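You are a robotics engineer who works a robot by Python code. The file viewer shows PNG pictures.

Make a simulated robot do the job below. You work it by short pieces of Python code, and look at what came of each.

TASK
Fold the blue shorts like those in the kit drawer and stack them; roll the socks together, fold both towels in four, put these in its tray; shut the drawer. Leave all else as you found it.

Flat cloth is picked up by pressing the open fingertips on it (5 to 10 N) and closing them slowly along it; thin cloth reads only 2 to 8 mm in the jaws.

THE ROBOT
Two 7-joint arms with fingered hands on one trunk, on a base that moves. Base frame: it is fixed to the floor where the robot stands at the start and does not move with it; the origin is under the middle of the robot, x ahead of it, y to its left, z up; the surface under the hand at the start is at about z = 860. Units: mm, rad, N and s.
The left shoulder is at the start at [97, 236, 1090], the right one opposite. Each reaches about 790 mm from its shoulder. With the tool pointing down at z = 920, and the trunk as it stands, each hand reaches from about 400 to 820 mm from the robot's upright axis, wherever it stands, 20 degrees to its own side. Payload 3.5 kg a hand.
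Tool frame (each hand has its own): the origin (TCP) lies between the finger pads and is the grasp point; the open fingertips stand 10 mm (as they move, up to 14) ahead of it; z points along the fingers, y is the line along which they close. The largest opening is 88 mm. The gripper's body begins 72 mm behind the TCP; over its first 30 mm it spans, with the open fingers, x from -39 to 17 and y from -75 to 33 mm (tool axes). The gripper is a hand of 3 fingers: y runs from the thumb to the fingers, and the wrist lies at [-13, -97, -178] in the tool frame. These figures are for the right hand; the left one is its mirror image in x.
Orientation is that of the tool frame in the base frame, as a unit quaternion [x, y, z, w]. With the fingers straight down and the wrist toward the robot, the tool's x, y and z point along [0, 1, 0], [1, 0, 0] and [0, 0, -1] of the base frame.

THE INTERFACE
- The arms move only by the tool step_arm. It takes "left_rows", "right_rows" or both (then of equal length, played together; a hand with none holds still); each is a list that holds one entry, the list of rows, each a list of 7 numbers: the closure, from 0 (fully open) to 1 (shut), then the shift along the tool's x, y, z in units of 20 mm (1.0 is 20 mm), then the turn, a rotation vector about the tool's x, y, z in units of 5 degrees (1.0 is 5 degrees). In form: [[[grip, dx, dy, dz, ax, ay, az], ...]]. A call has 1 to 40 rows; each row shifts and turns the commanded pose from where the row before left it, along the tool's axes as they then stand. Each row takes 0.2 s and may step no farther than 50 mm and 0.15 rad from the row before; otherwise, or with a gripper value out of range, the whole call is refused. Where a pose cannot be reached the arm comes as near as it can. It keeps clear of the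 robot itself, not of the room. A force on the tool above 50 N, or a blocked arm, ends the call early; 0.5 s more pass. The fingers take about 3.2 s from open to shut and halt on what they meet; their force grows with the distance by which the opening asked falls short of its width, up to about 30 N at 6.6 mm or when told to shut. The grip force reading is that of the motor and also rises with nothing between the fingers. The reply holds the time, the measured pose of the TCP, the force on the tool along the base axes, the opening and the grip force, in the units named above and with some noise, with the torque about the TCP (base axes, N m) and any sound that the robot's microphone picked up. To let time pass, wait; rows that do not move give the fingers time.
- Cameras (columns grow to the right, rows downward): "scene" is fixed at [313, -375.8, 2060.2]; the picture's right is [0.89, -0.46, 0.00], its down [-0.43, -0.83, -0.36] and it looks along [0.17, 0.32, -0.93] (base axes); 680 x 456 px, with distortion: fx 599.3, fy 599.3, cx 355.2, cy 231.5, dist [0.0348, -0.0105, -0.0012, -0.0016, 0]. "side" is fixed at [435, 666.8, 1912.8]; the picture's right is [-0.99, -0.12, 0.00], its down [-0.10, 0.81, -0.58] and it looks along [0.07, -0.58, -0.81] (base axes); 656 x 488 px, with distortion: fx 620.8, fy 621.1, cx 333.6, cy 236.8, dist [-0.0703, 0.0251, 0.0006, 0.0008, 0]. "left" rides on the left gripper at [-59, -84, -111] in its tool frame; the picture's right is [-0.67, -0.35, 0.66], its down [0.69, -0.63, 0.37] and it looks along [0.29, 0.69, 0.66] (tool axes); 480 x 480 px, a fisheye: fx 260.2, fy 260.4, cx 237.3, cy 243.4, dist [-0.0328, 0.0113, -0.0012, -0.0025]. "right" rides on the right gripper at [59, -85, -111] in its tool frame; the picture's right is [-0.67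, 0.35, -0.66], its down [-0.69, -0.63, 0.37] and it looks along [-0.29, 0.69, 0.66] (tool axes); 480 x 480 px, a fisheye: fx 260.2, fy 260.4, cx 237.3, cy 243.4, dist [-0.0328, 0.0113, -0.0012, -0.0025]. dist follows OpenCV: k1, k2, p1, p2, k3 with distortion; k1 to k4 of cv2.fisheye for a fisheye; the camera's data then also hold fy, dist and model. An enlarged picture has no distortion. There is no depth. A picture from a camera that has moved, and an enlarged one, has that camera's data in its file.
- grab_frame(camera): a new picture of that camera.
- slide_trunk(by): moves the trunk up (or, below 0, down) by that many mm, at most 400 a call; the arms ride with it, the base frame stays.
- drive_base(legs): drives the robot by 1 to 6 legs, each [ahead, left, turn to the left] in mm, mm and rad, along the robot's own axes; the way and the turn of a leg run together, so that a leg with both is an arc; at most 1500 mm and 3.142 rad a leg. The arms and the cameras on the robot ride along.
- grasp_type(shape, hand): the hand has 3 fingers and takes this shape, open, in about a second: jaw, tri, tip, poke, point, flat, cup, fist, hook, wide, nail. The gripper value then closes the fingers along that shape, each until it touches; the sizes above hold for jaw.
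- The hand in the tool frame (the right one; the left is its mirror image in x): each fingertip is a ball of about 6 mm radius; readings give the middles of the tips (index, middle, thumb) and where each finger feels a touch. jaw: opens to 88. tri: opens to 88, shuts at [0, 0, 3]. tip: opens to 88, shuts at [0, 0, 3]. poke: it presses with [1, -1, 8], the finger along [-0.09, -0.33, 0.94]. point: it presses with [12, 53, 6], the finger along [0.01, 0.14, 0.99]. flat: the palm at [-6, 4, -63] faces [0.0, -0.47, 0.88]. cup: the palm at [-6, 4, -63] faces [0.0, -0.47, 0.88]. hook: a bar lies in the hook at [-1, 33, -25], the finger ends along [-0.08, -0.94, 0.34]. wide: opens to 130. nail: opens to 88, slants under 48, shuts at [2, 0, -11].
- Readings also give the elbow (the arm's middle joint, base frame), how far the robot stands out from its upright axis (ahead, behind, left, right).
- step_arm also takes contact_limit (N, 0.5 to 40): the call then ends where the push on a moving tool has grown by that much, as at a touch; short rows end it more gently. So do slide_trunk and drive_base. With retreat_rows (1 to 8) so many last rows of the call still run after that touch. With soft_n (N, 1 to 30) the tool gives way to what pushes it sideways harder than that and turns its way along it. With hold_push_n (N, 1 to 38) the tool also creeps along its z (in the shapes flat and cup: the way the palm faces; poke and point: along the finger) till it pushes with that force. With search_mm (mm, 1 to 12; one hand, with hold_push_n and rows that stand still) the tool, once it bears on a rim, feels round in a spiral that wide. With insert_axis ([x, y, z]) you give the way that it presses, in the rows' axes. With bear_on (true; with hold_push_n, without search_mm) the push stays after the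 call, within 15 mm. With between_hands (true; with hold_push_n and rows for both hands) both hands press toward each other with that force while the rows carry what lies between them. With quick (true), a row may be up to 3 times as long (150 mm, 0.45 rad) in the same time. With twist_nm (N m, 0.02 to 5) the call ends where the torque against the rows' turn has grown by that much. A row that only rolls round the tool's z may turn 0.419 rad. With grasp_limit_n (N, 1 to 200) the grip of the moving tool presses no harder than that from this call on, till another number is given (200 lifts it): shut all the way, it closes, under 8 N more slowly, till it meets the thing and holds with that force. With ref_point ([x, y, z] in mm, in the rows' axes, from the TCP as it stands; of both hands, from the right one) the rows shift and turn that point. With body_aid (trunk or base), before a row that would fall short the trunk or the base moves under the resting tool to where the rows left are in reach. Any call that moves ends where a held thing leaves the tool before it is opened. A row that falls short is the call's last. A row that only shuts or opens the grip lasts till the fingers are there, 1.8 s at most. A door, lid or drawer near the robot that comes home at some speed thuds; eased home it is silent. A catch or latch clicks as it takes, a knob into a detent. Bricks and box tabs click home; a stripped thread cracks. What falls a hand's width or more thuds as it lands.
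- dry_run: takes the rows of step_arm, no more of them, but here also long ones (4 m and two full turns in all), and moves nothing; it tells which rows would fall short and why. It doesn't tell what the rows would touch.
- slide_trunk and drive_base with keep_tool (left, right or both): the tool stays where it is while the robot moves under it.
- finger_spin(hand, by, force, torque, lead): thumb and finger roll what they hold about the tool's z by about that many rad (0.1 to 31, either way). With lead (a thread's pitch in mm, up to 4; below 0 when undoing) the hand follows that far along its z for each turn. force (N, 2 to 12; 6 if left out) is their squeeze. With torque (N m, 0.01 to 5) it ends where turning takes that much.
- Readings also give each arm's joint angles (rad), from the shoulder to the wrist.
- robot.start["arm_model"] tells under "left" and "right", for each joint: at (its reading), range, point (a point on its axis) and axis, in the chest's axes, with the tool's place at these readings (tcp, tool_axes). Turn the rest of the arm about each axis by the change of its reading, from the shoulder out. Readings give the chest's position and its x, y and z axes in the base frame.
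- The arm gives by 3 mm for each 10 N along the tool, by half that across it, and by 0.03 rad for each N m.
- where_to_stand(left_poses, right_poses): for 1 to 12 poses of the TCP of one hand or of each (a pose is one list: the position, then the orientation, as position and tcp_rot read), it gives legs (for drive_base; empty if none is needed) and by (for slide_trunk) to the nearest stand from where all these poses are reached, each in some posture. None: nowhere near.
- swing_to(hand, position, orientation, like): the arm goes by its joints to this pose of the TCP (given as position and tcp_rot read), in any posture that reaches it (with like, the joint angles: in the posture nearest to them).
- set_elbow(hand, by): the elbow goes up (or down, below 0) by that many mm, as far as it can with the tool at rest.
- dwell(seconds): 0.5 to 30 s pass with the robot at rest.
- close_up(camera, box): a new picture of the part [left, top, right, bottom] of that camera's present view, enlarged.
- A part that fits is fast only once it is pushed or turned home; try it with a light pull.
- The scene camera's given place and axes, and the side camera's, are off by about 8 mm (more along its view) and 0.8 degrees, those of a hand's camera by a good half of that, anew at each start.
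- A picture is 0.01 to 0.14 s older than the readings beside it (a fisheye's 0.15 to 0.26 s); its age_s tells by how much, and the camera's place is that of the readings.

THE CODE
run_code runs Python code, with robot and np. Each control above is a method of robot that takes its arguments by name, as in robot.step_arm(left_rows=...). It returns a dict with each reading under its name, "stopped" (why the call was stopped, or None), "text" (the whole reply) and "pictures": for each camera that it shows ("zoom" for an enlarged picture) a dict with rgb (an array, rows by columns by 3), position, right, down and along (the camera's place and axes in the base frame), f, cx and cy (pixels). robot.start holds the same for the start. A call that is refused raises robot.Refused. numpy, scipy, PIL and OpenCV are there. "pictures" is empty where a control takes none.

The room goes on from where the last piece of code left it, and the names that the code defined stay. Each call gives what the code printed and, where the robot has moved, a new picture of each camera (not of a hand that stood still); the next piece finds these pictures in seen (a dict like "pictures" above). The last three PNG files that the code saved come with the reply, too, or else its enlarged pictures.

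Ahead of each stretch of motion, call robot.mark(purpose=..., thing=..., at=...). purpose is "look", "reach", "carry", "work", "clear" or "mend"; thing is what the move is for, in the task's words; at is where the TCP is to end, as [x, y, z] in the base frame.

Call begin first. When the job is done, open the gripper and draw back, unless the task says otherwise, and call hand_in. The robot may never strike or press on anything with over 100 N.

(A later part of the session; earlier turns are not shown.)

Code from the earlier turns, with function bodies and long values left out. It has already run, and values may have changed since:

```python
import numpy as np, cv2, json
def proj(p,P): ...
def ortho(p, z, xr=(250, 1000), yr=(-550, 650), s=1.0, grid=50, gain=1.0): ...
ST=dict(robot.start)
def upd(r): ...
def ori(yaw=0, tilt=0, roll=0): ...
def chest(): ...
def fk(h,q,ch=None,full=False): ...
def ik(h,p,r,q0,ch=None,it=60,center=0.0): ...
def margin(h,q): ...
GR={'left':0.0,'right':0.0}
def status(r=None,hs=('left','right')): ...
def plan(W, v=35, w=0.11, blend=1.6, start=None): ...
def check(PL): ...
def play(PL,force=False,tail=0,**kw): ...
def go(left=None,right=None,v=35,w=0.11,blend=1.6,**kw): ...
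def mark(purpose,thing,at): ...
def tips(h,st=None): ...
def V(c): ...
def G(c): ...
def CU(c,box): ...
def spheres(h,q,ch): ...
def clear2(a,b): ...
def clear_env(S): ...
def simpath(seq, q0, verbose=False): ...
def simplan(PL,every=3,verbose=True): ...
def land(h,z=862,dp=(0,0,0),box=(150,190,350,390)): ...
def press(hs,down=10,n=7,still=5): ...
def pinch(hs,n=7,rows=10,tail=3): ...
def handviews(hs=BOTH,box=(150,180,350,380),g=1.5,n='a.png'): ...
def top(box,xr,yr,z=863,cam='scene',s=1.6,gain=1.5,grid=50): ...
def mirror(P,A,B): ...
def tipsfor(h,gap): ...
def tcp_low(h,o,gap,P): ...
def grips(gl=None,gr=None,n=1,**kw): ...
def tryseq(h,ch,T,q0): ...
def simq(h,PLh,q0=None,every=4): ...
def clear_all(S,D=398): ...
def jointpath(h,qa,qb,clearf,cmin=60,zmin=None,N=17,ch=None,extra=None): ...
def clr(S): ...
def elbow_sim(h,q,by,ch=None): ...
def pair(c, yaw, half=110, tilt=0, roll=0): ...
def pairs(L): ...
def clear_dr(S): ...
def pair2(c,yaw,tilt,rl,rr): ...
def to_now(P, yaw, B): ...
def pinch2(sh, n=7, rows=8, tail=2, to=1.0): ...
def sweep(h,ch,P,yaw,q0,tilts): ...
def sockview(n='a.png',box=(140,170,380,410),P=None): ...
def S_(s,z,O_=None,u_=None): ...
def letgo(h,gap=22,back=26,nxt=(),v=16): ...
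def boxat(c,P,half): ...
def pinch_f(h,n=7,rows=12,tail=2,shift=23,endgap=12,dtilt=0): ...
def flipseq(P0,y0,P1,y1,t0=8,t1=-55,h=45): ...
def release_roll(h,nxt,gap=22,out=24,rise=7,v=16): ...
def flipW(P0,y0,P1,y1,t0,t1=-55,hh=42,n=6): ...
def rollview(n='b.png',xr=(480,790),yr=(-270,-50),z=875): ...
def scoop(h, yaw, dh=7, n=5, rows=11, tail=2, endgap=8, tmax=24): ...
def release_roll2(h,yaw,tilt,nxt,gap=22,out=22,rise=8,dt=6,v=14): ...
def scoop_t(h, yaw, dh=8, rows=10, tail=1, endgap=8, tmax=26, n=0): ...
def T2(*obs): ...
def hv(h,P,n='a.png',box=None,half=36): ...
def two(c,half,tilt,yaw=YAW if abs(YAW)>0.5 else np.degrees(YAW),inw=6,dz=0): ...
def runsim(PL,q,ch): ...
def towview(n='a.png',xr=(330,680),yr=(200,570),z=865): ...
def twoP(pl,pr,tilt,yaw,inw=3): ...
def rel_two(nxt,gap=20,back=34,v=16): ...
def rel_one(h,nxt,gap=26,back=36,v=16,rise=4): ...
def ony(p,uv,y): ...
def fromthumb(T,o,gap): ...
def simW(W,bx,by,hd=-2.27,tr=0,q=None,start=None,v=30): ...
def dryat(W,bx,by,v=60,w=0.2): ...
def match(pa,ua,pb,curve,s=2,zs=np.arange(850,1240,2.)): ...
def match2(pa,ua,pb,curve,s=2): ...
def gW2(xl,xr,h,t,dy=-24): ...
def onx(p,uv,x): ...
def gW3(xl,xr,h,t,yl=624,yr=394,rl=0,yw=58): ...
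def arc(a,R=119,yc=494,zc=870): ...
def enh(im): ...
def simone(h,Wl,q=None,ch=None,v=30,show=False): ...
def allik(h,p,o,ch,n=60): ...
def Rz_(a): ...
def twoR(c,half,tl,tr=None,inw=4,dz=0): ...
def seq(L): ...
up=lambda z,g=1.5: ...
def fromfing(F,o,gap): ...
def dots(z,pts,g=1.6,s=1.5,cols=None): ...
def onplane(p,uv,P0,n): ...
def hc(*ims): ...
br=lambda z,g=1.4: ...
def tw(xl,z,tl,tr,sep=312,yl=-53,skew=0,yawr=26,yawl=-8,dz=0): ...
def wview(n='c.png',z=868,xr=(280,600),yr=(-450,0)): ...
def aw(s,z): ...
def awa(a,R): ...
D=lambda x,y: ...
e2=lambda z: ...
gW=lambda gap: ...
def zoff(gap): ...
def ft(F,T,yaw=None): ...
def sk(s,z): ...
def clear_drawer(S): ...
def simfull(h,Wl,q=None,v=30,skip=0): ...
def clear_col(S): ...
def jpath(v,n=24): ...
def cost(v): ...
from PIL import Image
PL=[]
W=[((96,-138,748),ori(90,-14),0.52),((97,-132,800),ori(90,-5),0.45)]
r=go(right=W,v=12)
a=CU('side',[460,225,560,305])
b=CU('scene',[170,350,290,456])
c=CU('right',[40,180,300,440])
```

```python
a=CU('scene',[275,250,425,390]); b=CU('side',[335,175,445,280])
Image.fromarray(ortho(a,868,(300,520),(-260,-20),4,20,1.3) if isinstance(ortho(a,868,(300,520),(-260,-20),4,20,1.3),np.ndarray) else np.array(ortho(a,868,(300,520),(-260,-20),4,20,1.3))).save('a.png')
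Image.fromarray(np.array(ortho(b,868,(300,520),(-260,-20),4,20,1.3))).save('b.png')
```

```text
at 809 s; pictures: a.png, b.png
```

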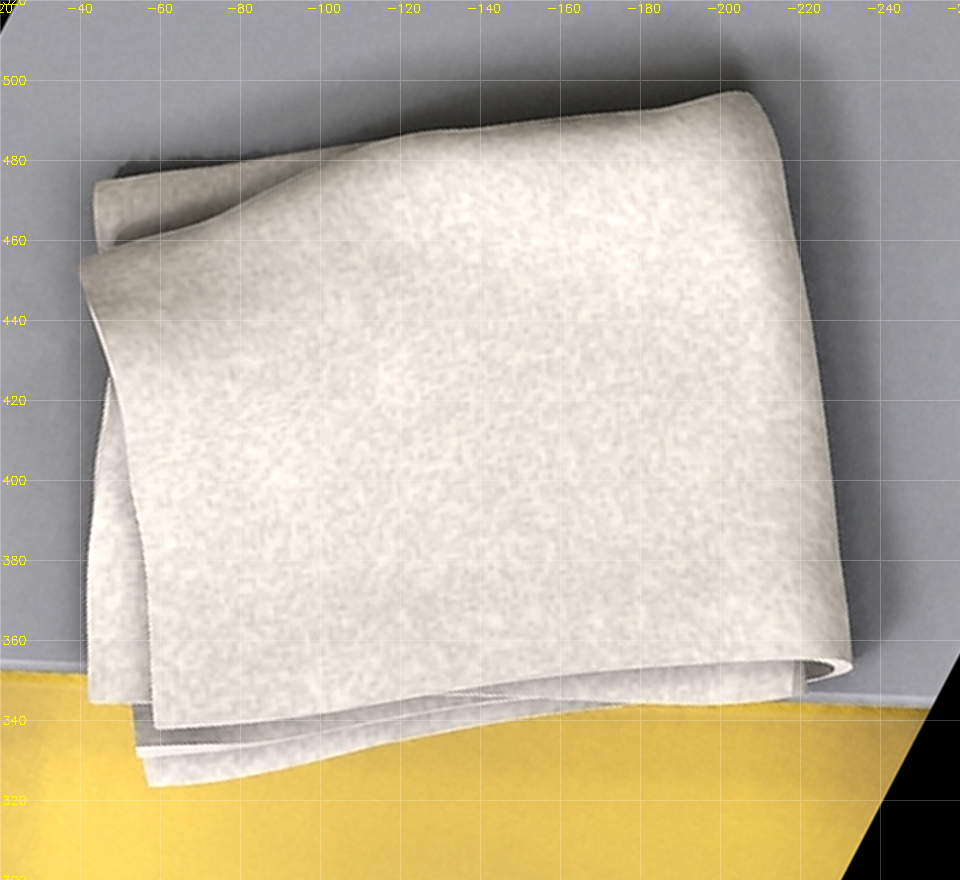

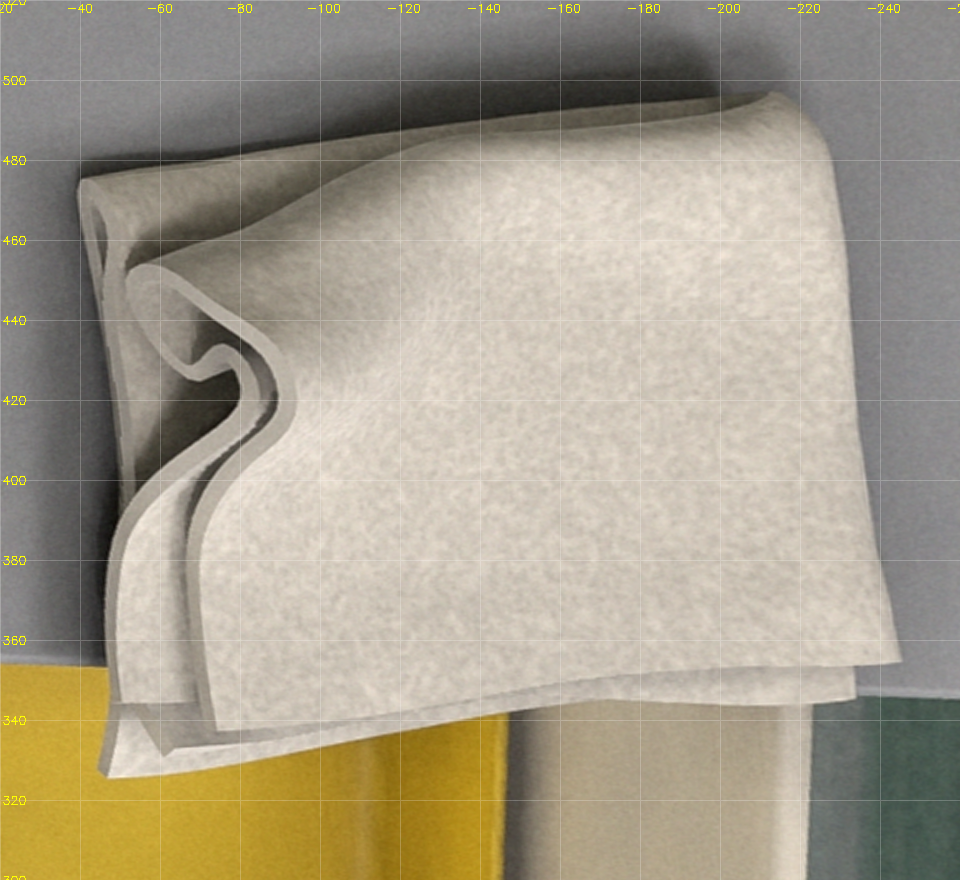

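```python
ch=chest()
def rep(h,p,o):
    for q in allik(h,p,o,ch,50):
        S=spheres(h,q,ch); f=fk(h,q,ch,True)
        print('  ',q.round(2),'marg',round(margin(h,q),2),'drawer',round(clear_drawer(S).min()),'env',round(clear_env(S)),'elbow',f[2][3].round())
for yaw in (0,10):
  for t in (40,55):
    print('clamp',yaw,t); rep('right',(335,-130,862),ori(yaw,t))
print('hang'); rep('right',(305,-90,1000),ori(0,30))
print('lay'); rep('right',(195,-55,722),ori(0,12))
```

```text
clamp 0 40
   [ 0.83  0.   -0.54  1.5  -0.3  -1.17  1.22] marg 0.41 drawer 0 env 62 elbow [ -52. -332.  850.]
   [ 1.14  0.34 -1.03  1.52  2.38  1.46 -2.18] marg 0.48 drawer 70 env 62 elbow [  19. -400.  924.]
   [ 0.7  -0.35 -0.17  1.49  2.14  0.86 -2.87] marg 0.05 drawer -13 env 62 elbow [-105. -246.  844.]
   [ 1.27  0.4  -1.2   1.52  0.21 -1.51  1.98] marg 0.81 drawer 84 env 62 elbow [  39. -408.  959.]
   [ 1.8   0.41 -1.91  1.52  0.62 -1.54  2.61] marg 0.39 drawer 99 env 62 elbow [  76. -367. 1100.]
clamp 0 55
   [ 1.71  0.35 -1.95  1.46  2.47  1.79 -1.44] marg 0.39 drawer 70 env 64 elbow [  74. -359. 1064.]
   [ 2.08  0.03 -2.52  1.45  0.9  -1.69 -2.98] marg 0.02 drawer 70 env 64 elbow [  52. -249. 1139.]
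   [ 0.76  0.03 -0.61  1.44 -0.77 -0.97  1.5 ] marg 0.43 drawer -7 env 64 elbow [ -69. -340.  837.]
   [ 1.63  0.38 -1.85  1.46  0.35 -1.77  2.72] marg 0.28 drawer 70 env 64 elbow [  71. -372. 1046.]
   [ 1.19  0.37 -1.26  1.46  2.09  1.51 -1.87] marg 0.77 drawer 44 env 64 elbow [  26. -404.  935.]
clamp 10 40
   [ 1.21  0.48 -1.15  1.58  2.57  1.25 -2.03] marg 0.29 drawer 80 env 60 elbow [  30. -435.  953.]
   [ 1.01  0.35 -0.86  1.57  0.   -1.16  1.48] marg 0.75 drawer 60 env 60 elbow [  -3. -414.  898.]
   [ 1.72  0.53 -1.83  1.58  0.37 -1.33  2.46] marg 0.54 drawer 83 env 60 elbow [  73. -406. 1088.]
   [ 0.75 -0.04 -0.39  1.55 -0.17 -0.94  0.81] marg 0.36 drawer -6 env 60 elbow [ -72. -326.  837.]
clamp 10 55
   [ 0.64 -0.08 -0.38  1.5  -0.71 -0.54  1.02] marg 0.32 drawer -26 env 61 elbow [-101. -321.  821.]
   [ 1.02  0.4  -1.04  1.52  2.11  1.12 -1.86] marg 0.75 drawer 30 env 61 elbow [  -4. -426.  900.]
   [ 0.94  0.34 -0.93  1.52 -0.5  -1.03  1.76] marg 0.74 drawer 22 env 61 elbow [ -20. -417.  880.]
   [ 0.57 -0.36 -0.08  1.5  -0.45 -0.3   0.28] marg 0.04 drawer -27 env 61 elbow [-133. -250.  829.]
   [ 2.04  0.16 -2.49  1.51  0.6  -1.64 -2.98] marg 0.02 drawer 42 env 61 elbow [  64. -285. 1140.]
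   [ 1.62  0.47 -1.86  1.53  2.35  1.56 -1.38] marg 0.52 drawer 42 env 61 elbow [  70. -401. 1052.]
hang
   [ 2.34  0.43 -2.02  1.63 -2.67  1.28 -1.41] marg 0.19 drawer 243 env 193 elbow [  34. -325. 1259.]
   [ 1.32  0.17 -0.71  1.62  0.55 -1.92  1.6 ] marg 0.57 drawer 118 env 193 elbow [  45. -340.  970.]
   [ 1.39  0.25 -0.8   1.62  2.54  1.93 -2.68] marg 0.32 drawer 146 env 193 elbow [  56. -355.  991.]
   [ 2.39  0.4  -2.08  1.63  1.19 -1.23  2.47] marg 0.49 drawer 243 env 193 elbow [  27. -315. 1268.]
lay
   [ 0.96  0.09 -1.1   1.48  2.48  1.74 -2.35] marg 0.39 drawer -2 env 157 elbow [ -28. -340.  869.]
   [ 1.02  0.12 -1.16  1.48  0.47 -1.75  1.93] marg 0.52 drawer 10 env 157 elbow [ -16. -344.  880.]
   [ 0.65 -0.15 -0.74  1.46 -0.02 -1.57  1.38] marg 0.25 drawer -33 env 157 elbow [-110. -291.  824.]
   [ 1.96  0.   -2.2   1.47 -2.71  1.25 -1.08] marg 0.16 drawer 27 env 157 elbow [  51. -243. 1103.]
at 809 s; pictures: none, as the robot has not moved
```

```python
def fingW(F,o,gap): return np.array(F,float)-o.apply([-1,gap/2+6,zoff(gap)])
def thumbW(T,o,gap): return np.array(T,float)-o.apply([-1,-(gap/2+6),zoff(gap)])
oC=ori(7,55); g70=gW(70)
A4=fingW((374,-130,897),oC,70); print(A4)
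res=[]
for y1,t1 in ((90,30),(90,45),(80,45),(90,55),(100,45)):
  for y2,t2 in ((50,58),(45,50),(40,65),(55,66),(30,58)):
    W=[((150,-125,890),ori(y1,t1),g70),((235,-128,885),ori(y2,t2),g70),((305,-134,866),ori(9,55),g70),(A4,oC,g70)]
    q,d=simfull('right',W); c=check(plan({'right':W},30,0.12))
    print(y1,t1,y2,t2,q,d,[l[:110] for l in c][:1])
```

```text
[ 348.44609594 -132.13011506  864.88967702]
90 30 50 58 [ 0.62 -0.38  0.08  1.38 -2.84  0.12  2.42] {'marg': 0.02, 'err': 37.4, 'drawer': -41, 'env': 37, 'jump': 0.17, 'n': 31} ['every row is in reach']
90 30 45 50 [ 0.62 -0.38  0.08  1.38 -2.84  0.12  2.42] {'marg': 0.02, 'err': 37.4, 'drawer': -41, 'env': 37, 'jump': 0.34, 'n': 30} ['every row is in reach']
90 30 40 65 [ 0.62 -0.38  0.08  1.38 -2.84  0.12  2.42] {'marg': 0.02, 'err': 37.4, 'drawer': -41, 'env': 37, 'jump': 0.19, 'n': 31} ['every row is in reach']
90 30 55 66 [ 0.62 -0.38  0.08  1.38 -2.84  0.12  2.42] {'marg': 0.02, 'err': 37.4, 'drawer': -41, 'env': 37, 'jump': 0.21, 'n': 32} ['every row is in reach']
90 30 30 58 [ 0.62 -0.38  0.08  1.38 -2.84  0.12  2.42] {'marg': 0.02, 'err': 37.4, 'drawer': -41, 'env': 37, 'jump': 0.2, 'n': 30} ['every row is in reach']
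90 45 50 58 [ 0.62 -0.38  0.08  1.38 -2.84  0.12  2.42] {'marg': 0.02, 'err': 37.4, 'drawer': -41, 'env': 37, 'jump': 0.17, 'n': 32} ['every row is in reach']
90 45 45 50 [ 0.62 -0.38  0.08  1.38 -2.84  0.12  2.42] {'marg': 0.02, 'err': 37.4, 'drawer': -41, 'env': 37, 'jump': 0.35, 'n': 32} ['every row is in reach']
90 45 40 65 [ 0.62 -0.38  0.08  1.38 -2.84  0.12  2.42] {'marg': 0.02, 'err': 37.4, 'drawer': -41, 'env': 37, 'jump': 0.19, 'n': 33} ['every row is in reach']
90 45 55 66 [ 0.62 -0.38  0.08  1.38 -2.84  0.12  2.42] {'marg': 0.02, 'err': 37.4, 'drawer': -41, 'env': 37, 'jump': 0.21, 'n': 34} ['every row is in reach']
90 45 30 58 [ 0.62 -0.38  0.08  1.38 -2.84  0.12  2.42] {'marg': 0.02, 'err': 37.4, 'drawer': -41, 'env': 37, 'jump': 0.15, 'n': 32} ['every row is in reach']
80 45 50 58 [ 0.62 -0.38  0.08  1.38 -2.84  0.12  2.42] {'marg': 0.02, 'err': 37.4, 'drawer': -41, 'env': 37, 'jump': 0.17, 'n': 31} ['every row is in reach']
80 45 45 50 [ 0.62 -0.38  0.08  1.38 -2.84  0.12  2.42] {'marg': 0.02, 'err': 37.4, 'drawer': -41, 'env': 37, 'jump': 0.35, 'n': 30} ['every row is in reach']
80 45 40 65 [ 0.62 -0.38  0.08  1.38 -2.84  0.12  2.42] {'marg': 0.02, 'err': 37.4, 'drawer': -41, 'env': 37, 'jump': 0.19, 'n': 31} ['every row is in reach']
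80 45 55 66 [ 0.62 -0.38  0.08  1.38 -2.84  0.12  2.42] {'marg': 0.02, 'err': 37.4, 'drawer': -41, 'env': 37, 'jump': 0.21, 'n': 32} ['every row is in reach']
80 45 30 58 [ 0.62 -0.38  0.08  1.38 -2.84  0.12  2.42] {'marg': 0.02, 'err': 37.4, 'drawer': -41, 'env': 37, 'jump': 0.17, 'n': 30} ['every row is in reach']
90 55 50 58 [ 0.62 -0.38  0.08  1.38 -2.84  0.12  2.42] {'marg': 0.02, 'err': 37.4, 'drawer': -41, 'env': 37, 'jump': 0.18, 'n': 34} ['every row is in reach']
90 55 45 50 [ 0.62 -0.38  0.08  1.38 -2.84  0.12  2.42] {'marg': 0.02, 'err': 37.4, 'drawer': -41, 'env': 37, 'jump': 0.35, 'n': 34} ['every row is in reach']
90 55 40 65 [ 0.62 -0.38  0.08  1.38 -2.84  0.12  2.42] {'marg': 0.02, 'err': 37.4, 'drawer': -41, 'env': 37, 'jump': 0.18, 'n': 35} ['every row is in reach']
90 55 55 66 [ 0.62 -0.38  0.08  1.38 -2.84  0.12  2.42] {'marg': 0.02, 'err': 37.4, 'drawer': -41, 'env': 37, 'jump': 0.22, 'n': 35} ['every row is in reach']
90 55 30 58 [ 0.62 -0.38  0.08  1.38 -2.84  0.12  2.42] {'marg': 0.02, 'err': 37.4, 'drawer': -41, 'env': 37, 'jump': 0.16, 'n': 34} ['every row is in reach']
100 45 50 58 [ 0.62 -0.38  0.08  1.38 -2.84  0.12  2.42] {'marg': 0.02, 'err': 37.4, 'drawer': -41, 'env': 37, 'jump': 0.17, 'n': 35} ['every row is in reach']
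100 45 45 50 [ 0.62 -0.38  0.08  1.38 -2.84  0.12  2.42] {'marg': 0.02, 'err': 37.4, 'drawer': -41, 'env': 37, 'jump': 0.34, 'n': 35} ['every row is in reach']
100 45 40 65 [ 0.62 -0.38  0.08  1.38 -2.84  0.12  2.42] {'marg': 0.02, 'err': 37.4, 'drawer': -41, 'env': 37, 'jump': 0.19, 'n': 35} ['every row is in reach']
100 45 55 66 [ 0.62 -0.38  0.08  1.38 -2.84  0.12  2.42] {'marg': 0.02, 'err': 37.4, 'drawer': -41, 'env': 37, 'jump': 0.21, 'n': 36} ['every row is in reach']
100 45 30 58 [ 0.62 -0.38  0.08  1.38 -2.84  0.12  2.42] {'marg': 0.02, 'err': 37.4, 'drawer': -41, 'env': 37, 'jump': 0.15, 'n': 35} ['every row is in reach']
at 809 s; pictures: scene, side
```

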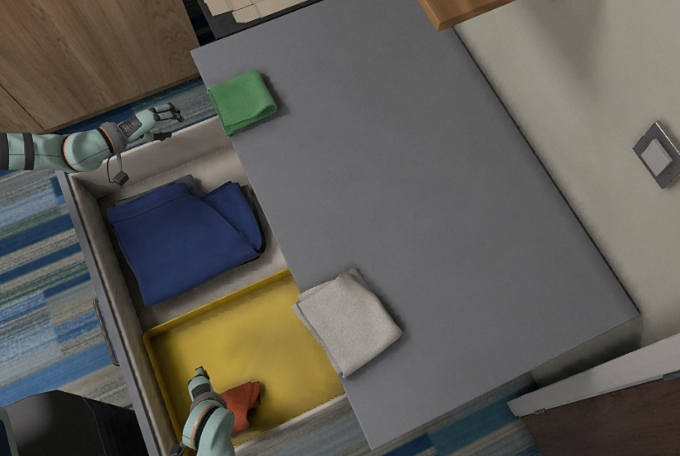

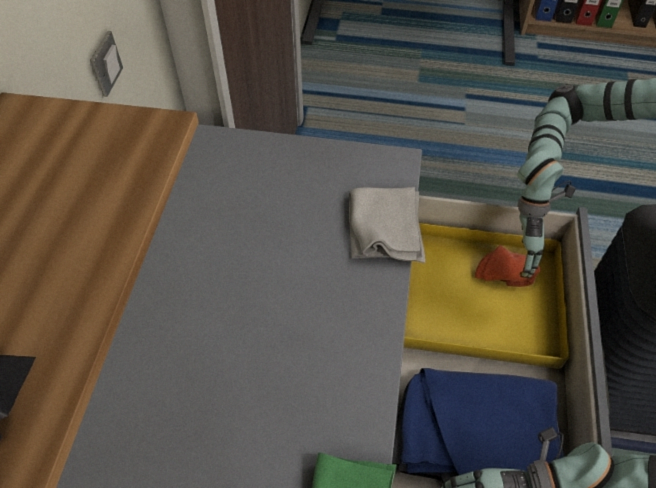

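```python
q0=np.array(ST['right_joint angles']); ch=chest()
A3=np.array([296,-137,872.]); o3=ori(7,55)
def jsim(h,q0,q1,n=16,show=True):
    cd=999;env=999
    for t in np.linspace(0,1,n):
        q=q0+(q1-q0)*t; p,R,pts,ax=fk(h,q,ch,True); S=spheres(h,q,ch)
        f=p+R@np.array([0,42,3]); th=p+R@np.array([0,-42,2]); cd=min(cd,clear_drawer(S).min()); env=min(env,clear_env(S))
        if show: print(round(t,2),'tcp',p.round(),'F',f.round(),'T',th.round(),'cam',S[-1,:3].round(),'el',pts[3].round(),'dr',round(clear_drawer(S).min()),'env',round(clear_env(S)))
    return cd,env
for seed in ([1.2,0.4,-1.25,1.6,-0.1,-1.5,2.1],[1.35,0.45,-1.45,1.6,0.1,-1.6,2.3]):
    q1,e=ik('right',A3,o3,seed,ch,100); print(q1.round(2),e,margin('right',q1)); jsim('right',q0,q1,11)
```

```text
[ 1.16  0.51 -1.29  1.71 -0.18 -1.49  2.12] 0.016550551513815112 0.8040495427896903
0.0 tcp [  94. -132.  803.] F [ 94. -90. 796.] T [  94. -174.  804.] cam [  35. -212.  928.] el [   7. -479.  942.] dr 79 env 200
0.1 tcp [ 88. -88. 817.] F [ 84. -46. 820.] T [  91. -129.  809.] cam [  35. -199.  919.] el [   9. -476.  942.] dr 72 env 202
0.2 tcp [ 86. -48. 841.] F [ 81.  -8. 854.] T [ 90. -86. 823.] cam [  35. -181.  913.] el [  10. -473.  941.] dr 68 env 204
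0.3 tcp [ 92. -17. 870.] F [ 89.  18. 892.] T [ 96. -51. 844.] cam [  36. -161.  910.] el [  11. -469.  941.] dr 66 env 203
0.4 tcp [111.   2. 900.] F [112.  33. 929.] T [111. -25. 868.] cam [  40. -141.  911.] el [  12. -466.  941.] dr 68 env 200
0.5 tcp [141.   9. 924.] F [146.  34. 958.] T [137. -13. 888.] cam [  48. -121.  913.] el [  13. -463.  940.] dr 74 env 192
0.6 tcp [179.   2. 938.] F [190.  21. 973.] T [170. -14. 899.] cam [  62. -104.  914.] el [  14. -459.  940.] dr 73 env 182
0.7 tcp [220. -18. 937.] F [235.  -5. 974.] T [207. -28. 898.] cam [ 81. -93. 911.] el [  15. -456.  940.] dr 66 env 169
0.8 tcp [256. -50. 923.] F [276. -41. 959.] T [240. -56. 885.] cam [102. -87. 902.] el [  16. -453.  939.] dr 58 env 143
0.9 tcp [283. -90. 900.] F [306. -85. 934.] T [263. -94. 862.] cam [124. -88. 887.] el [  17. -450.  939.] dr 51 env 119
1.0 tcp [ 296. -137.  872.] F [ 322. -134.  905.] T [ 274. -140.  836.] cam [142. -97. 866.] el [  18. -447.  939.] dr 45 env 102
[ 1.33  0.54 -1.5   1.71 -0.02 -1.62  2.34] 0.02001278710691215 0.6596393339422613
0.0 tcp [  94. -132.  803.] F [ 94. -90. 796.] T [  94. -174.  804.] cam [  35. -212.  928.] el [   7. -479.  942.] dr 79 env 200
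0.1 tcp [ 85. -86. 817.] F [ 81. -44. 820.] T [  88. -127.  809.] cam [  33. -196.  920.] el [  11. -475.  946.] dr 70 env 204
0.2 tcp [ 79. -45. 840.] F [ 75.  -5. 853.] T [ 83. -83. 823.] cam [  31. -178.  915.] el [  15. -471.  950.] dr 68 env 207
0.3 tcp [ 84. -13. 868.] F [ 81.  23. 890.] T [ 86. -47. 843.] cam [  30. -157.  914.] el [  19. -468.  953.] dr 66 env 206
0.4 tcp [101.   8. 896.] F [103.  39. 924.] T [ 99. -20. 865.] cam [  33. -136.  915.] el [  23. -464.  957.] dr 68 env 204
0.5 tcp [131.  16. 918.] F [139.  42. 950.] T [123.  -6. 883.] cam [  41. -116.  917.] el [  26. -460.  961.] dr 74 env 196
0.6 tcp [170.  11. 928.] F [184.  31. 962.] T [158.  -5. 891.] cam [ 54. -99. 917.] el [  30. -456.  965.] dr 77 env 185
0.7 tcp [212.  -9. 925.] F [231.   5. 960.] T [196. -19. 888.] cam [ 74. -87. 913.] el [  33. -453.  969.] dr 71 env 168
0.8 tcp [251. -42. 912.] F [274. -32. 946.] T [232. -48. 875.] cam [ 97. -82. 903.] el [  36. -449.  974.] dr 64 env 141
0.9 tcp [280. -86. 892.] F [305. -80. 925.] T [259. -89. 855.] cam [120. -85. 887.] el [  39. -445.  978.] dr 57 env 118
1.0 tcp [ 296. -137.  872.] F [ 322. -134.  905.] T [ 274. -140.  836.] cam [142. -97. 866.] el [  42. -442.  982.] dr 50 env 102
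at 809 s; pictures: none, as the robot has not moved
```

```python
mark('reach','white towel',A3)
r=upd(robot.swing_to(hand='right',position=A3.tolist(),orientation=o3.as_quat().tolist(),like=q1.tolist()))
status(r,('right',)); print(tips('right').round()); print(r['text'][:300])
a=CU('side',[460,225,560,305]); b=CU('scene',[170,350,290,456]); c=CU('right',[40,100,440,440])
Image.fromarray(a['rgb']).save('a.png');Image.fromarray(b['rgb']).save('b.png');Image.fromarray(c['rgb']).resize((1000,int(1000*c['rgb'].shape[0]/c['rgb'].shape[1])),Image.LANCZOS).save('c.png')
```

```text
stopped: None | t 811.9 {}
right p [296.4, -137.7, 872.0] F [0.3, 1.7, 1.8] gap 71.7 gf 0.1 q [1.25, 0.54, -1.4, 1.74, -0.09, -1.58, 2.24] el [32.0, -449.0, 963.0]
base [-311.5, -126.3, -0.047] trunk [-172.0, 282.0]
[[ 324. -129.  904.]
 [ 324. -144.  904.]
 [ 273. -141.  835.]]
time: 811.9
left_position: [269.5, 412.1, 915.5]
left_tcp_rot: [0.593, 0.736, 0.253, 0.206]
left_ft_force: [2.0, -1.2, -0.3]
left_torque: [0.02, 0.04, -0.03]
left_finger_gap: 34.3
left_grasp_force: 0.1
left_shape: jaw
left_fingertips: [[-5.0, 22.6, 2.2], [9.3, 23.4, 2.8], [-0.3, -24.8, 2.3]]
left_jo
at 812 s; pictures: scene, right, side, a.png, b.png, c.png
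```

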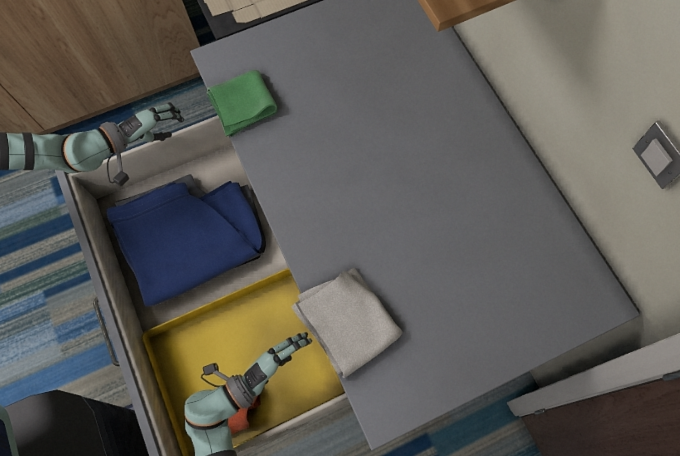

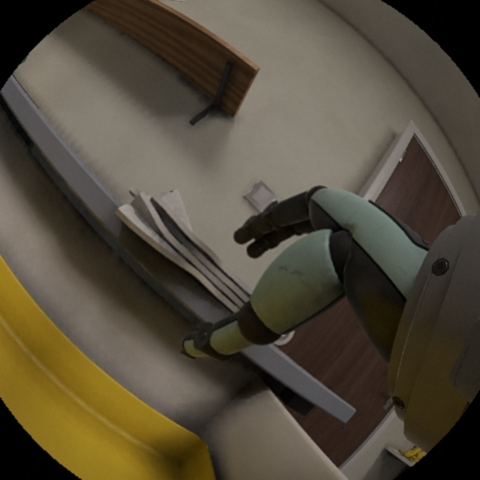

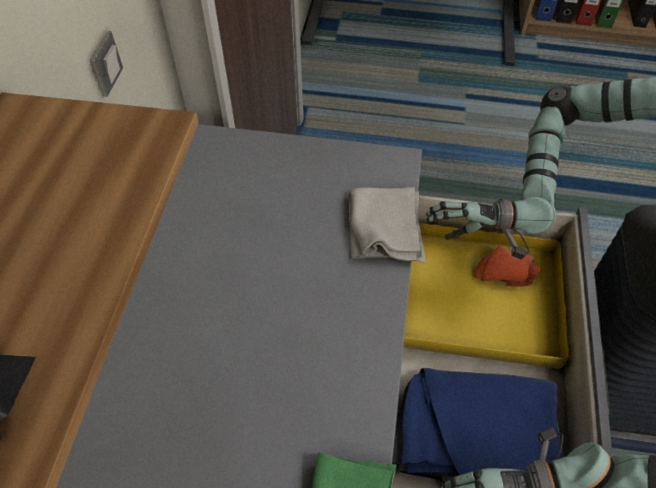

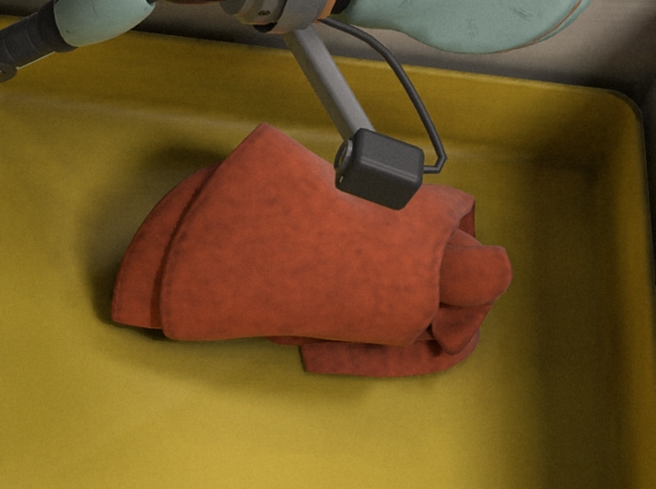

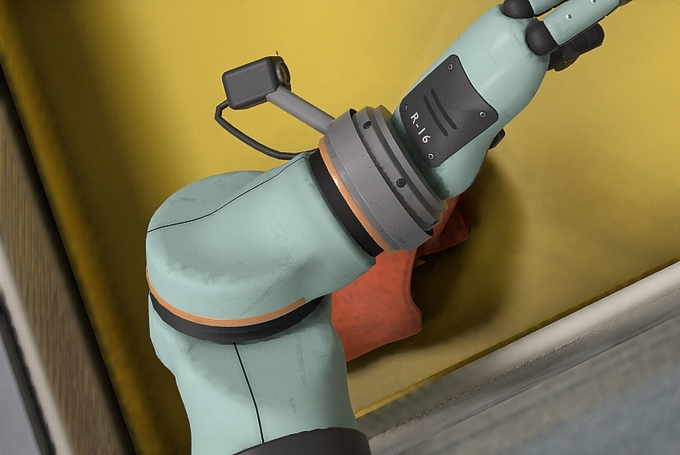

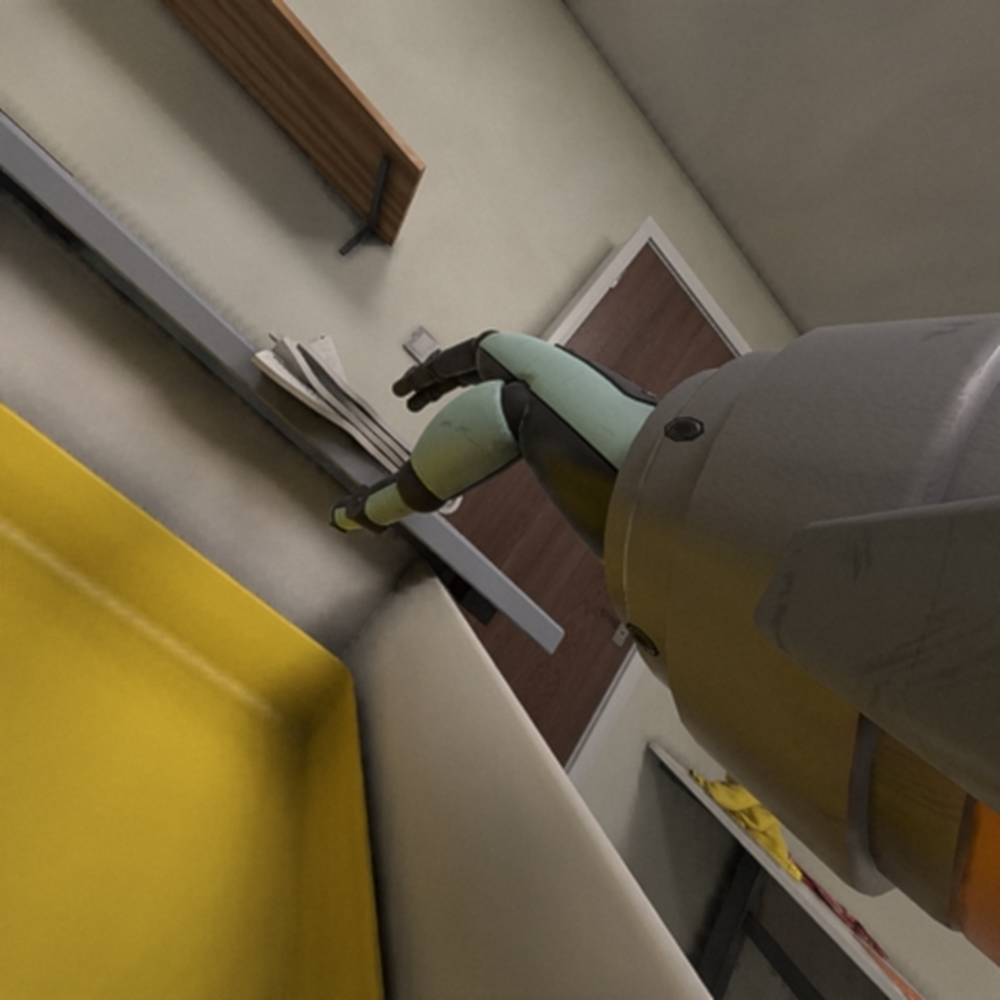

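```python
def front(p,x0,yr,zr,s=5,grid=10,gain=1.4,sl=0.0):
    ys=np.arange(yr[1],yr[0],-1/s); zs=np.arange(zr[1],zr[0],-1/s); Z,Y=np.meshgrid(zs,ys,indexing='ij')
    uv=proj(p,np.stack([x0+sl*Y,Y,Z],-1)).astype(np.float32); im=cv2.remap(p['rgb'],uv[...,0],uv[...,1],cv2.INTER_CUBIC)
    im=np.ascontiguousarray(np.clip(im*gain,0,255).astype(np.uint8)); ov=im.copy()
    for z in range(int(np.ceil(zr[0]/grid))*grid,int(zr[1])+1,grid):
        r=int((zr[1]-z)*s); cv2.line(ov,(0,r),(im.shape[1],r),(255,255,255),1)
    for y in range(int(np.ceil(yr[0]/grid/2))*grid*2,int(yr[1])+1,grid*2):
        c=int((yr[1]-y)*s); cv2.line(ov,(c,0),(c,im.shape[0]),(255,255,255),1)
    im=cv2.addWeighted(ov,0.22,im,0.78,0)
    for z in range(int(np.ceil(zr[0]/grid))*grid,int(zr[1])+1,grid): cv2.putText(im,str(z),(2,int((zr[1]-z)*s)+4),0,0.4,(255,255,0),1)
    for y in range(int(np.ceil(yr[0]/grid/2))*grid*2,int(yr[1])+1,grid*2): cv2.putText(im,str(y),(int((yr[1]-y)*s)-14,12),0,0.4,(255,255,0),1)
    return im
c=CU('right',[100,170,310,370])
Image.fromarray(front(c,343,(-250,-20),(800,930),5)).save('a.png')
g=G('right'); print(g['position'])
Image.fromarray(front(g,355,(-300,100),(660,900),3,20,1.4,0.0396)).save('b.png')
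```

```text
[149.56229798 -98.45044754 865.44058715]
at 812 s; pictures: a.png, b.png
```

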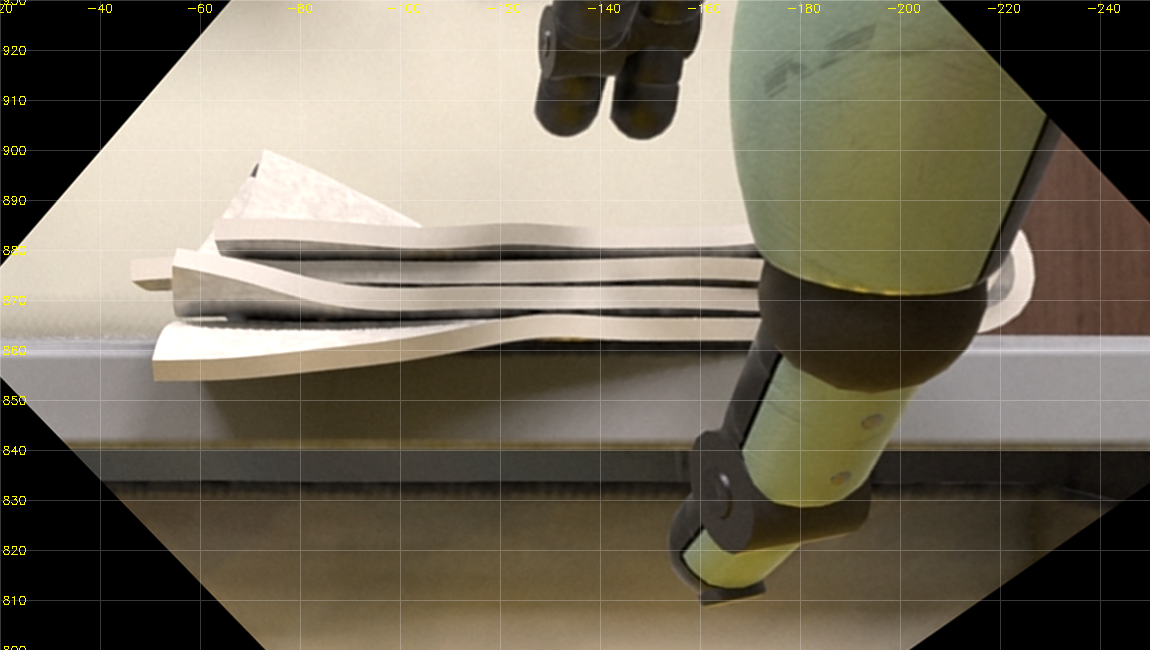

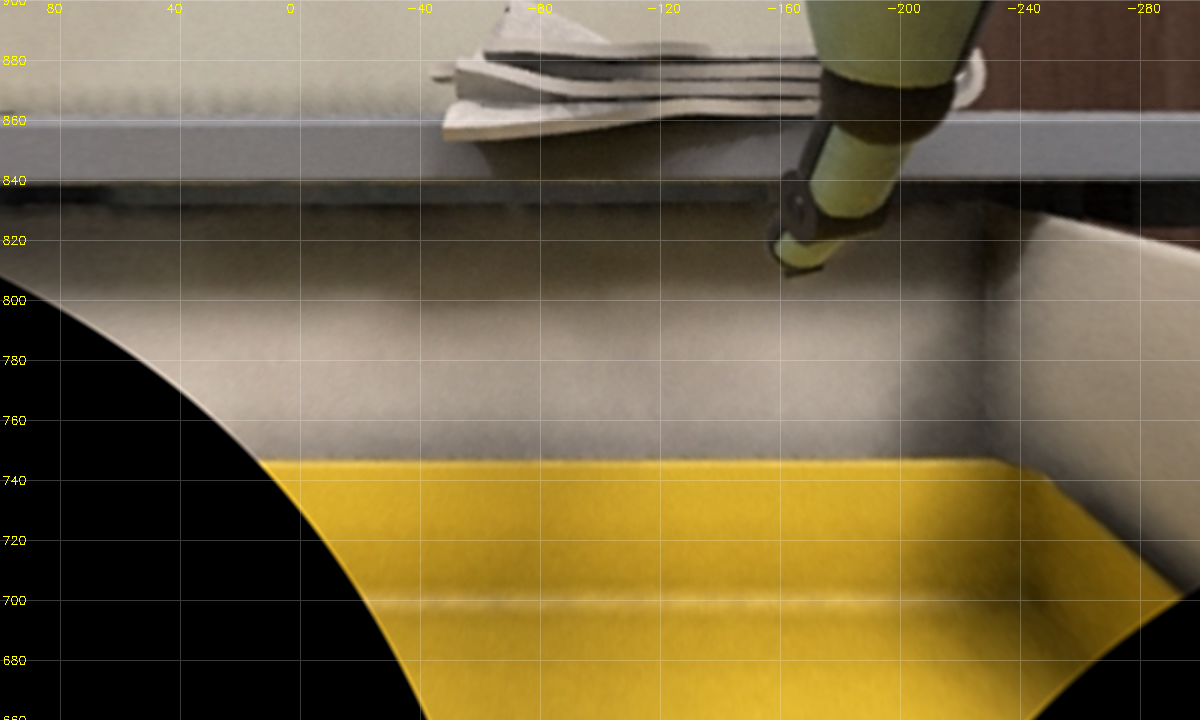

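```python
GR['right']=0.45
gp=ST['right_finger_gap']; oC=ori(7,55)
P1=fingW((372,-132,900),oC,gp); P2=fingW((378,-131,895),oC,gp); P3=fingW((378,-131,878),oC,gp)
print(P1,P2,P3, P3+oC.apply([0,-gp/2-6,2])); print(simfull('right',[(P1,oC,0.45),(P2,oC,0.45),(P3,oC,0.45)]))
mark('reach','white towel',P3)
r=go(right=[(P1,oC,0.45),(P2,oC,0.45)],v=16)
r=go(right=[(P3,oC,0.45)],v=3,contact_limit=5)
status(r,('right',)); print(tips('right').round(1), r.get('right_touch'))
c=CU('right',[130,170,340,370]); Image.fromarray(front(c,343,(-250,-20),(800,930),5)).save('a.png')
b=CU('side',[335,175,465,280]); Image.fromarray(b['rgb']).save('b.png')
```

```text
[ 346.02142624 -134.18225795  867.15160864] [ 352.02142624 -133.18225795  862.15160864] [ 352.02142624 -133.18225795  845.15160864] [ 329.82226827 -135.90797181  809.72294272]
(array([ 1.31,  0.44, -1.46,  1.41, -0.17, -1.37,  2.33]), {'marg': 0.67, 'err': 0.1, 'drawer': 33, 'env': 41, 'jump': 0.1, 'n': 5})
stopped: None | t 815.6 {"right joints allow a turn about the tool's z of": [1.571, -3.84]}
right p [351.9, -133.3, 846.2] F [0.9, 1.1, 5.0] gap 72.1 gf 0.1 q [1.3, 0.45, -1.44, 1.43, -0.18, -1.38, 2.31] el [41.0, -420.0, 966.0]
base [-311.5, -126.3, -0.047] trunk [-172.0, 282.0]
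[[ 378.2 -125.1  879.8]
 [ 379.7 -139.5  879. ]
 [ 328.8 -136.   809.5]] None
at 816 s; pictures: scene, right, side, a.png, b.png
```

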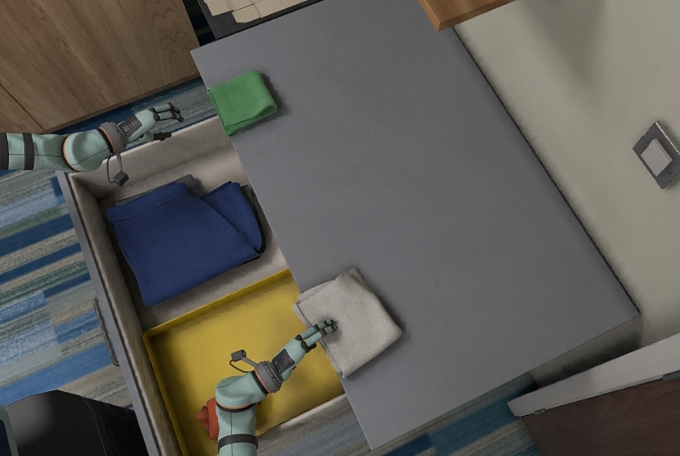

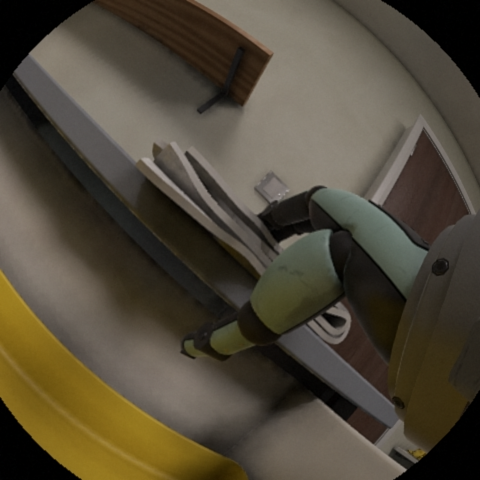

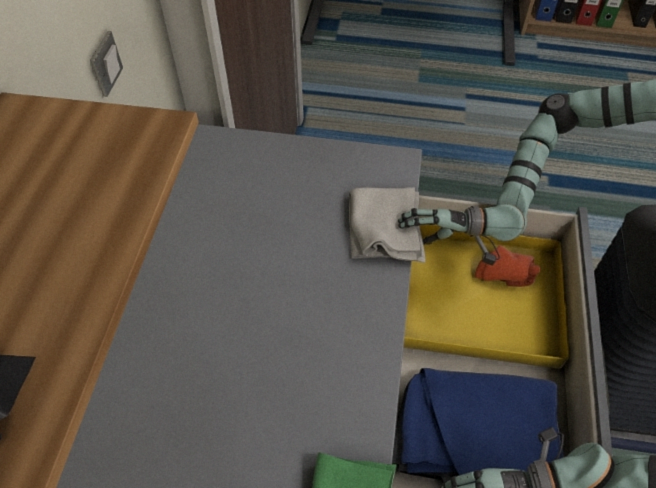

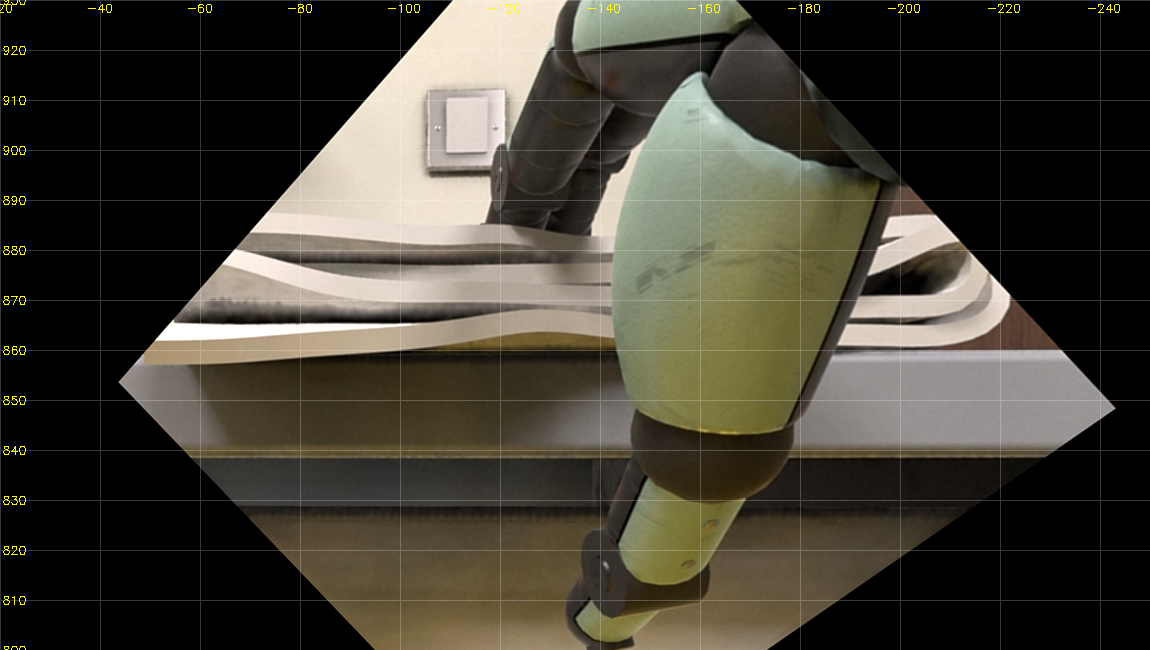

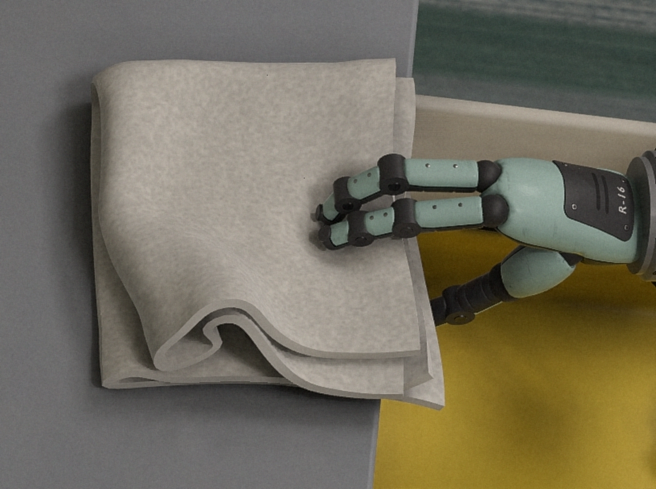

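```python
tp=tips('right');F0=tp[:2].mean(0);T0=tp[2]; F0[2]=878.6
def FT(Fx,Fz,Tx,Tz,y,yaw): return ft((Fx,y,Fz),(Tx,y-(Fx-Tx)*np.tan(np.radians(yaw)),Tz),yaw)
PL=[]
for s in (0.1,0.28,0.48,0.68,0.87,1.0):
    PL.append(FT(F0[0]+(353.5-F0[0])*s,878.6,T0[0]+(326-T0[0])*s,T0[2]+(838-T0[2])*s,F0[1],7))
for p,o,g in PL: print(p.round(1),round(np.degrees(np.arcsin(o.apply([0,1,0])[2]))),round(g,2))
mark('work','white towel',PL[-1][0])
r=play({'right':PL})
status(r,('right',)); print(tips('right').round(1), r.get('right_touch'))
c=CU('right',[130,170,340,370]); Image.fromarray(front(c,322,(-250,-20),(800,930),5)).save('a.png')
b=CU('side',[335,175,465,280]); Image.fromarray(ortho(b,875,(280,520),(-260,-20),4,20,1.3)).save('b.png')
a=CU('scene',[265,250,425,390]); Image.fromarray(ortho(a,875,(280,520),(-260,-20),4,20,1.3)).save('c.png')
```

```text
[ 350.3 -134.5  847. ] 54 0.46
[ 347.5 -134.2  849.7] 54 0.51
[ 344.5 -134.   852.6] 54 0.57
[ 341.7 -133.7  855.5] 55 0.62
[ 339.  -133.4  858.2] 55 0.68
[ 337.2 -133.3  860. ] 56 0.71
stopped: None | t 817.3 {"right joints allow a turn about the tool's z of": [1.571, -3.665]}
right p [337.4, -132.7, 859.5] F [3.4, 0.5, 2.6] gap 41.8 gf 4.7 q [1.3, 0.48, -1.43, 1.52, -0.15, -1.44, 2.29] el [40.0, -428.0, 968.0]
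base [-311.5, -126.3, -0.047] trunk [-172.0, 282.0]
[[ 354.3 -126.4  879.1]
 [ 356.8 -139.6  879.6]
 [ 324.9 -134.7  835.3]] None
at 817 s; pictures: scene, right, side, a.png, b.png, c.png
```

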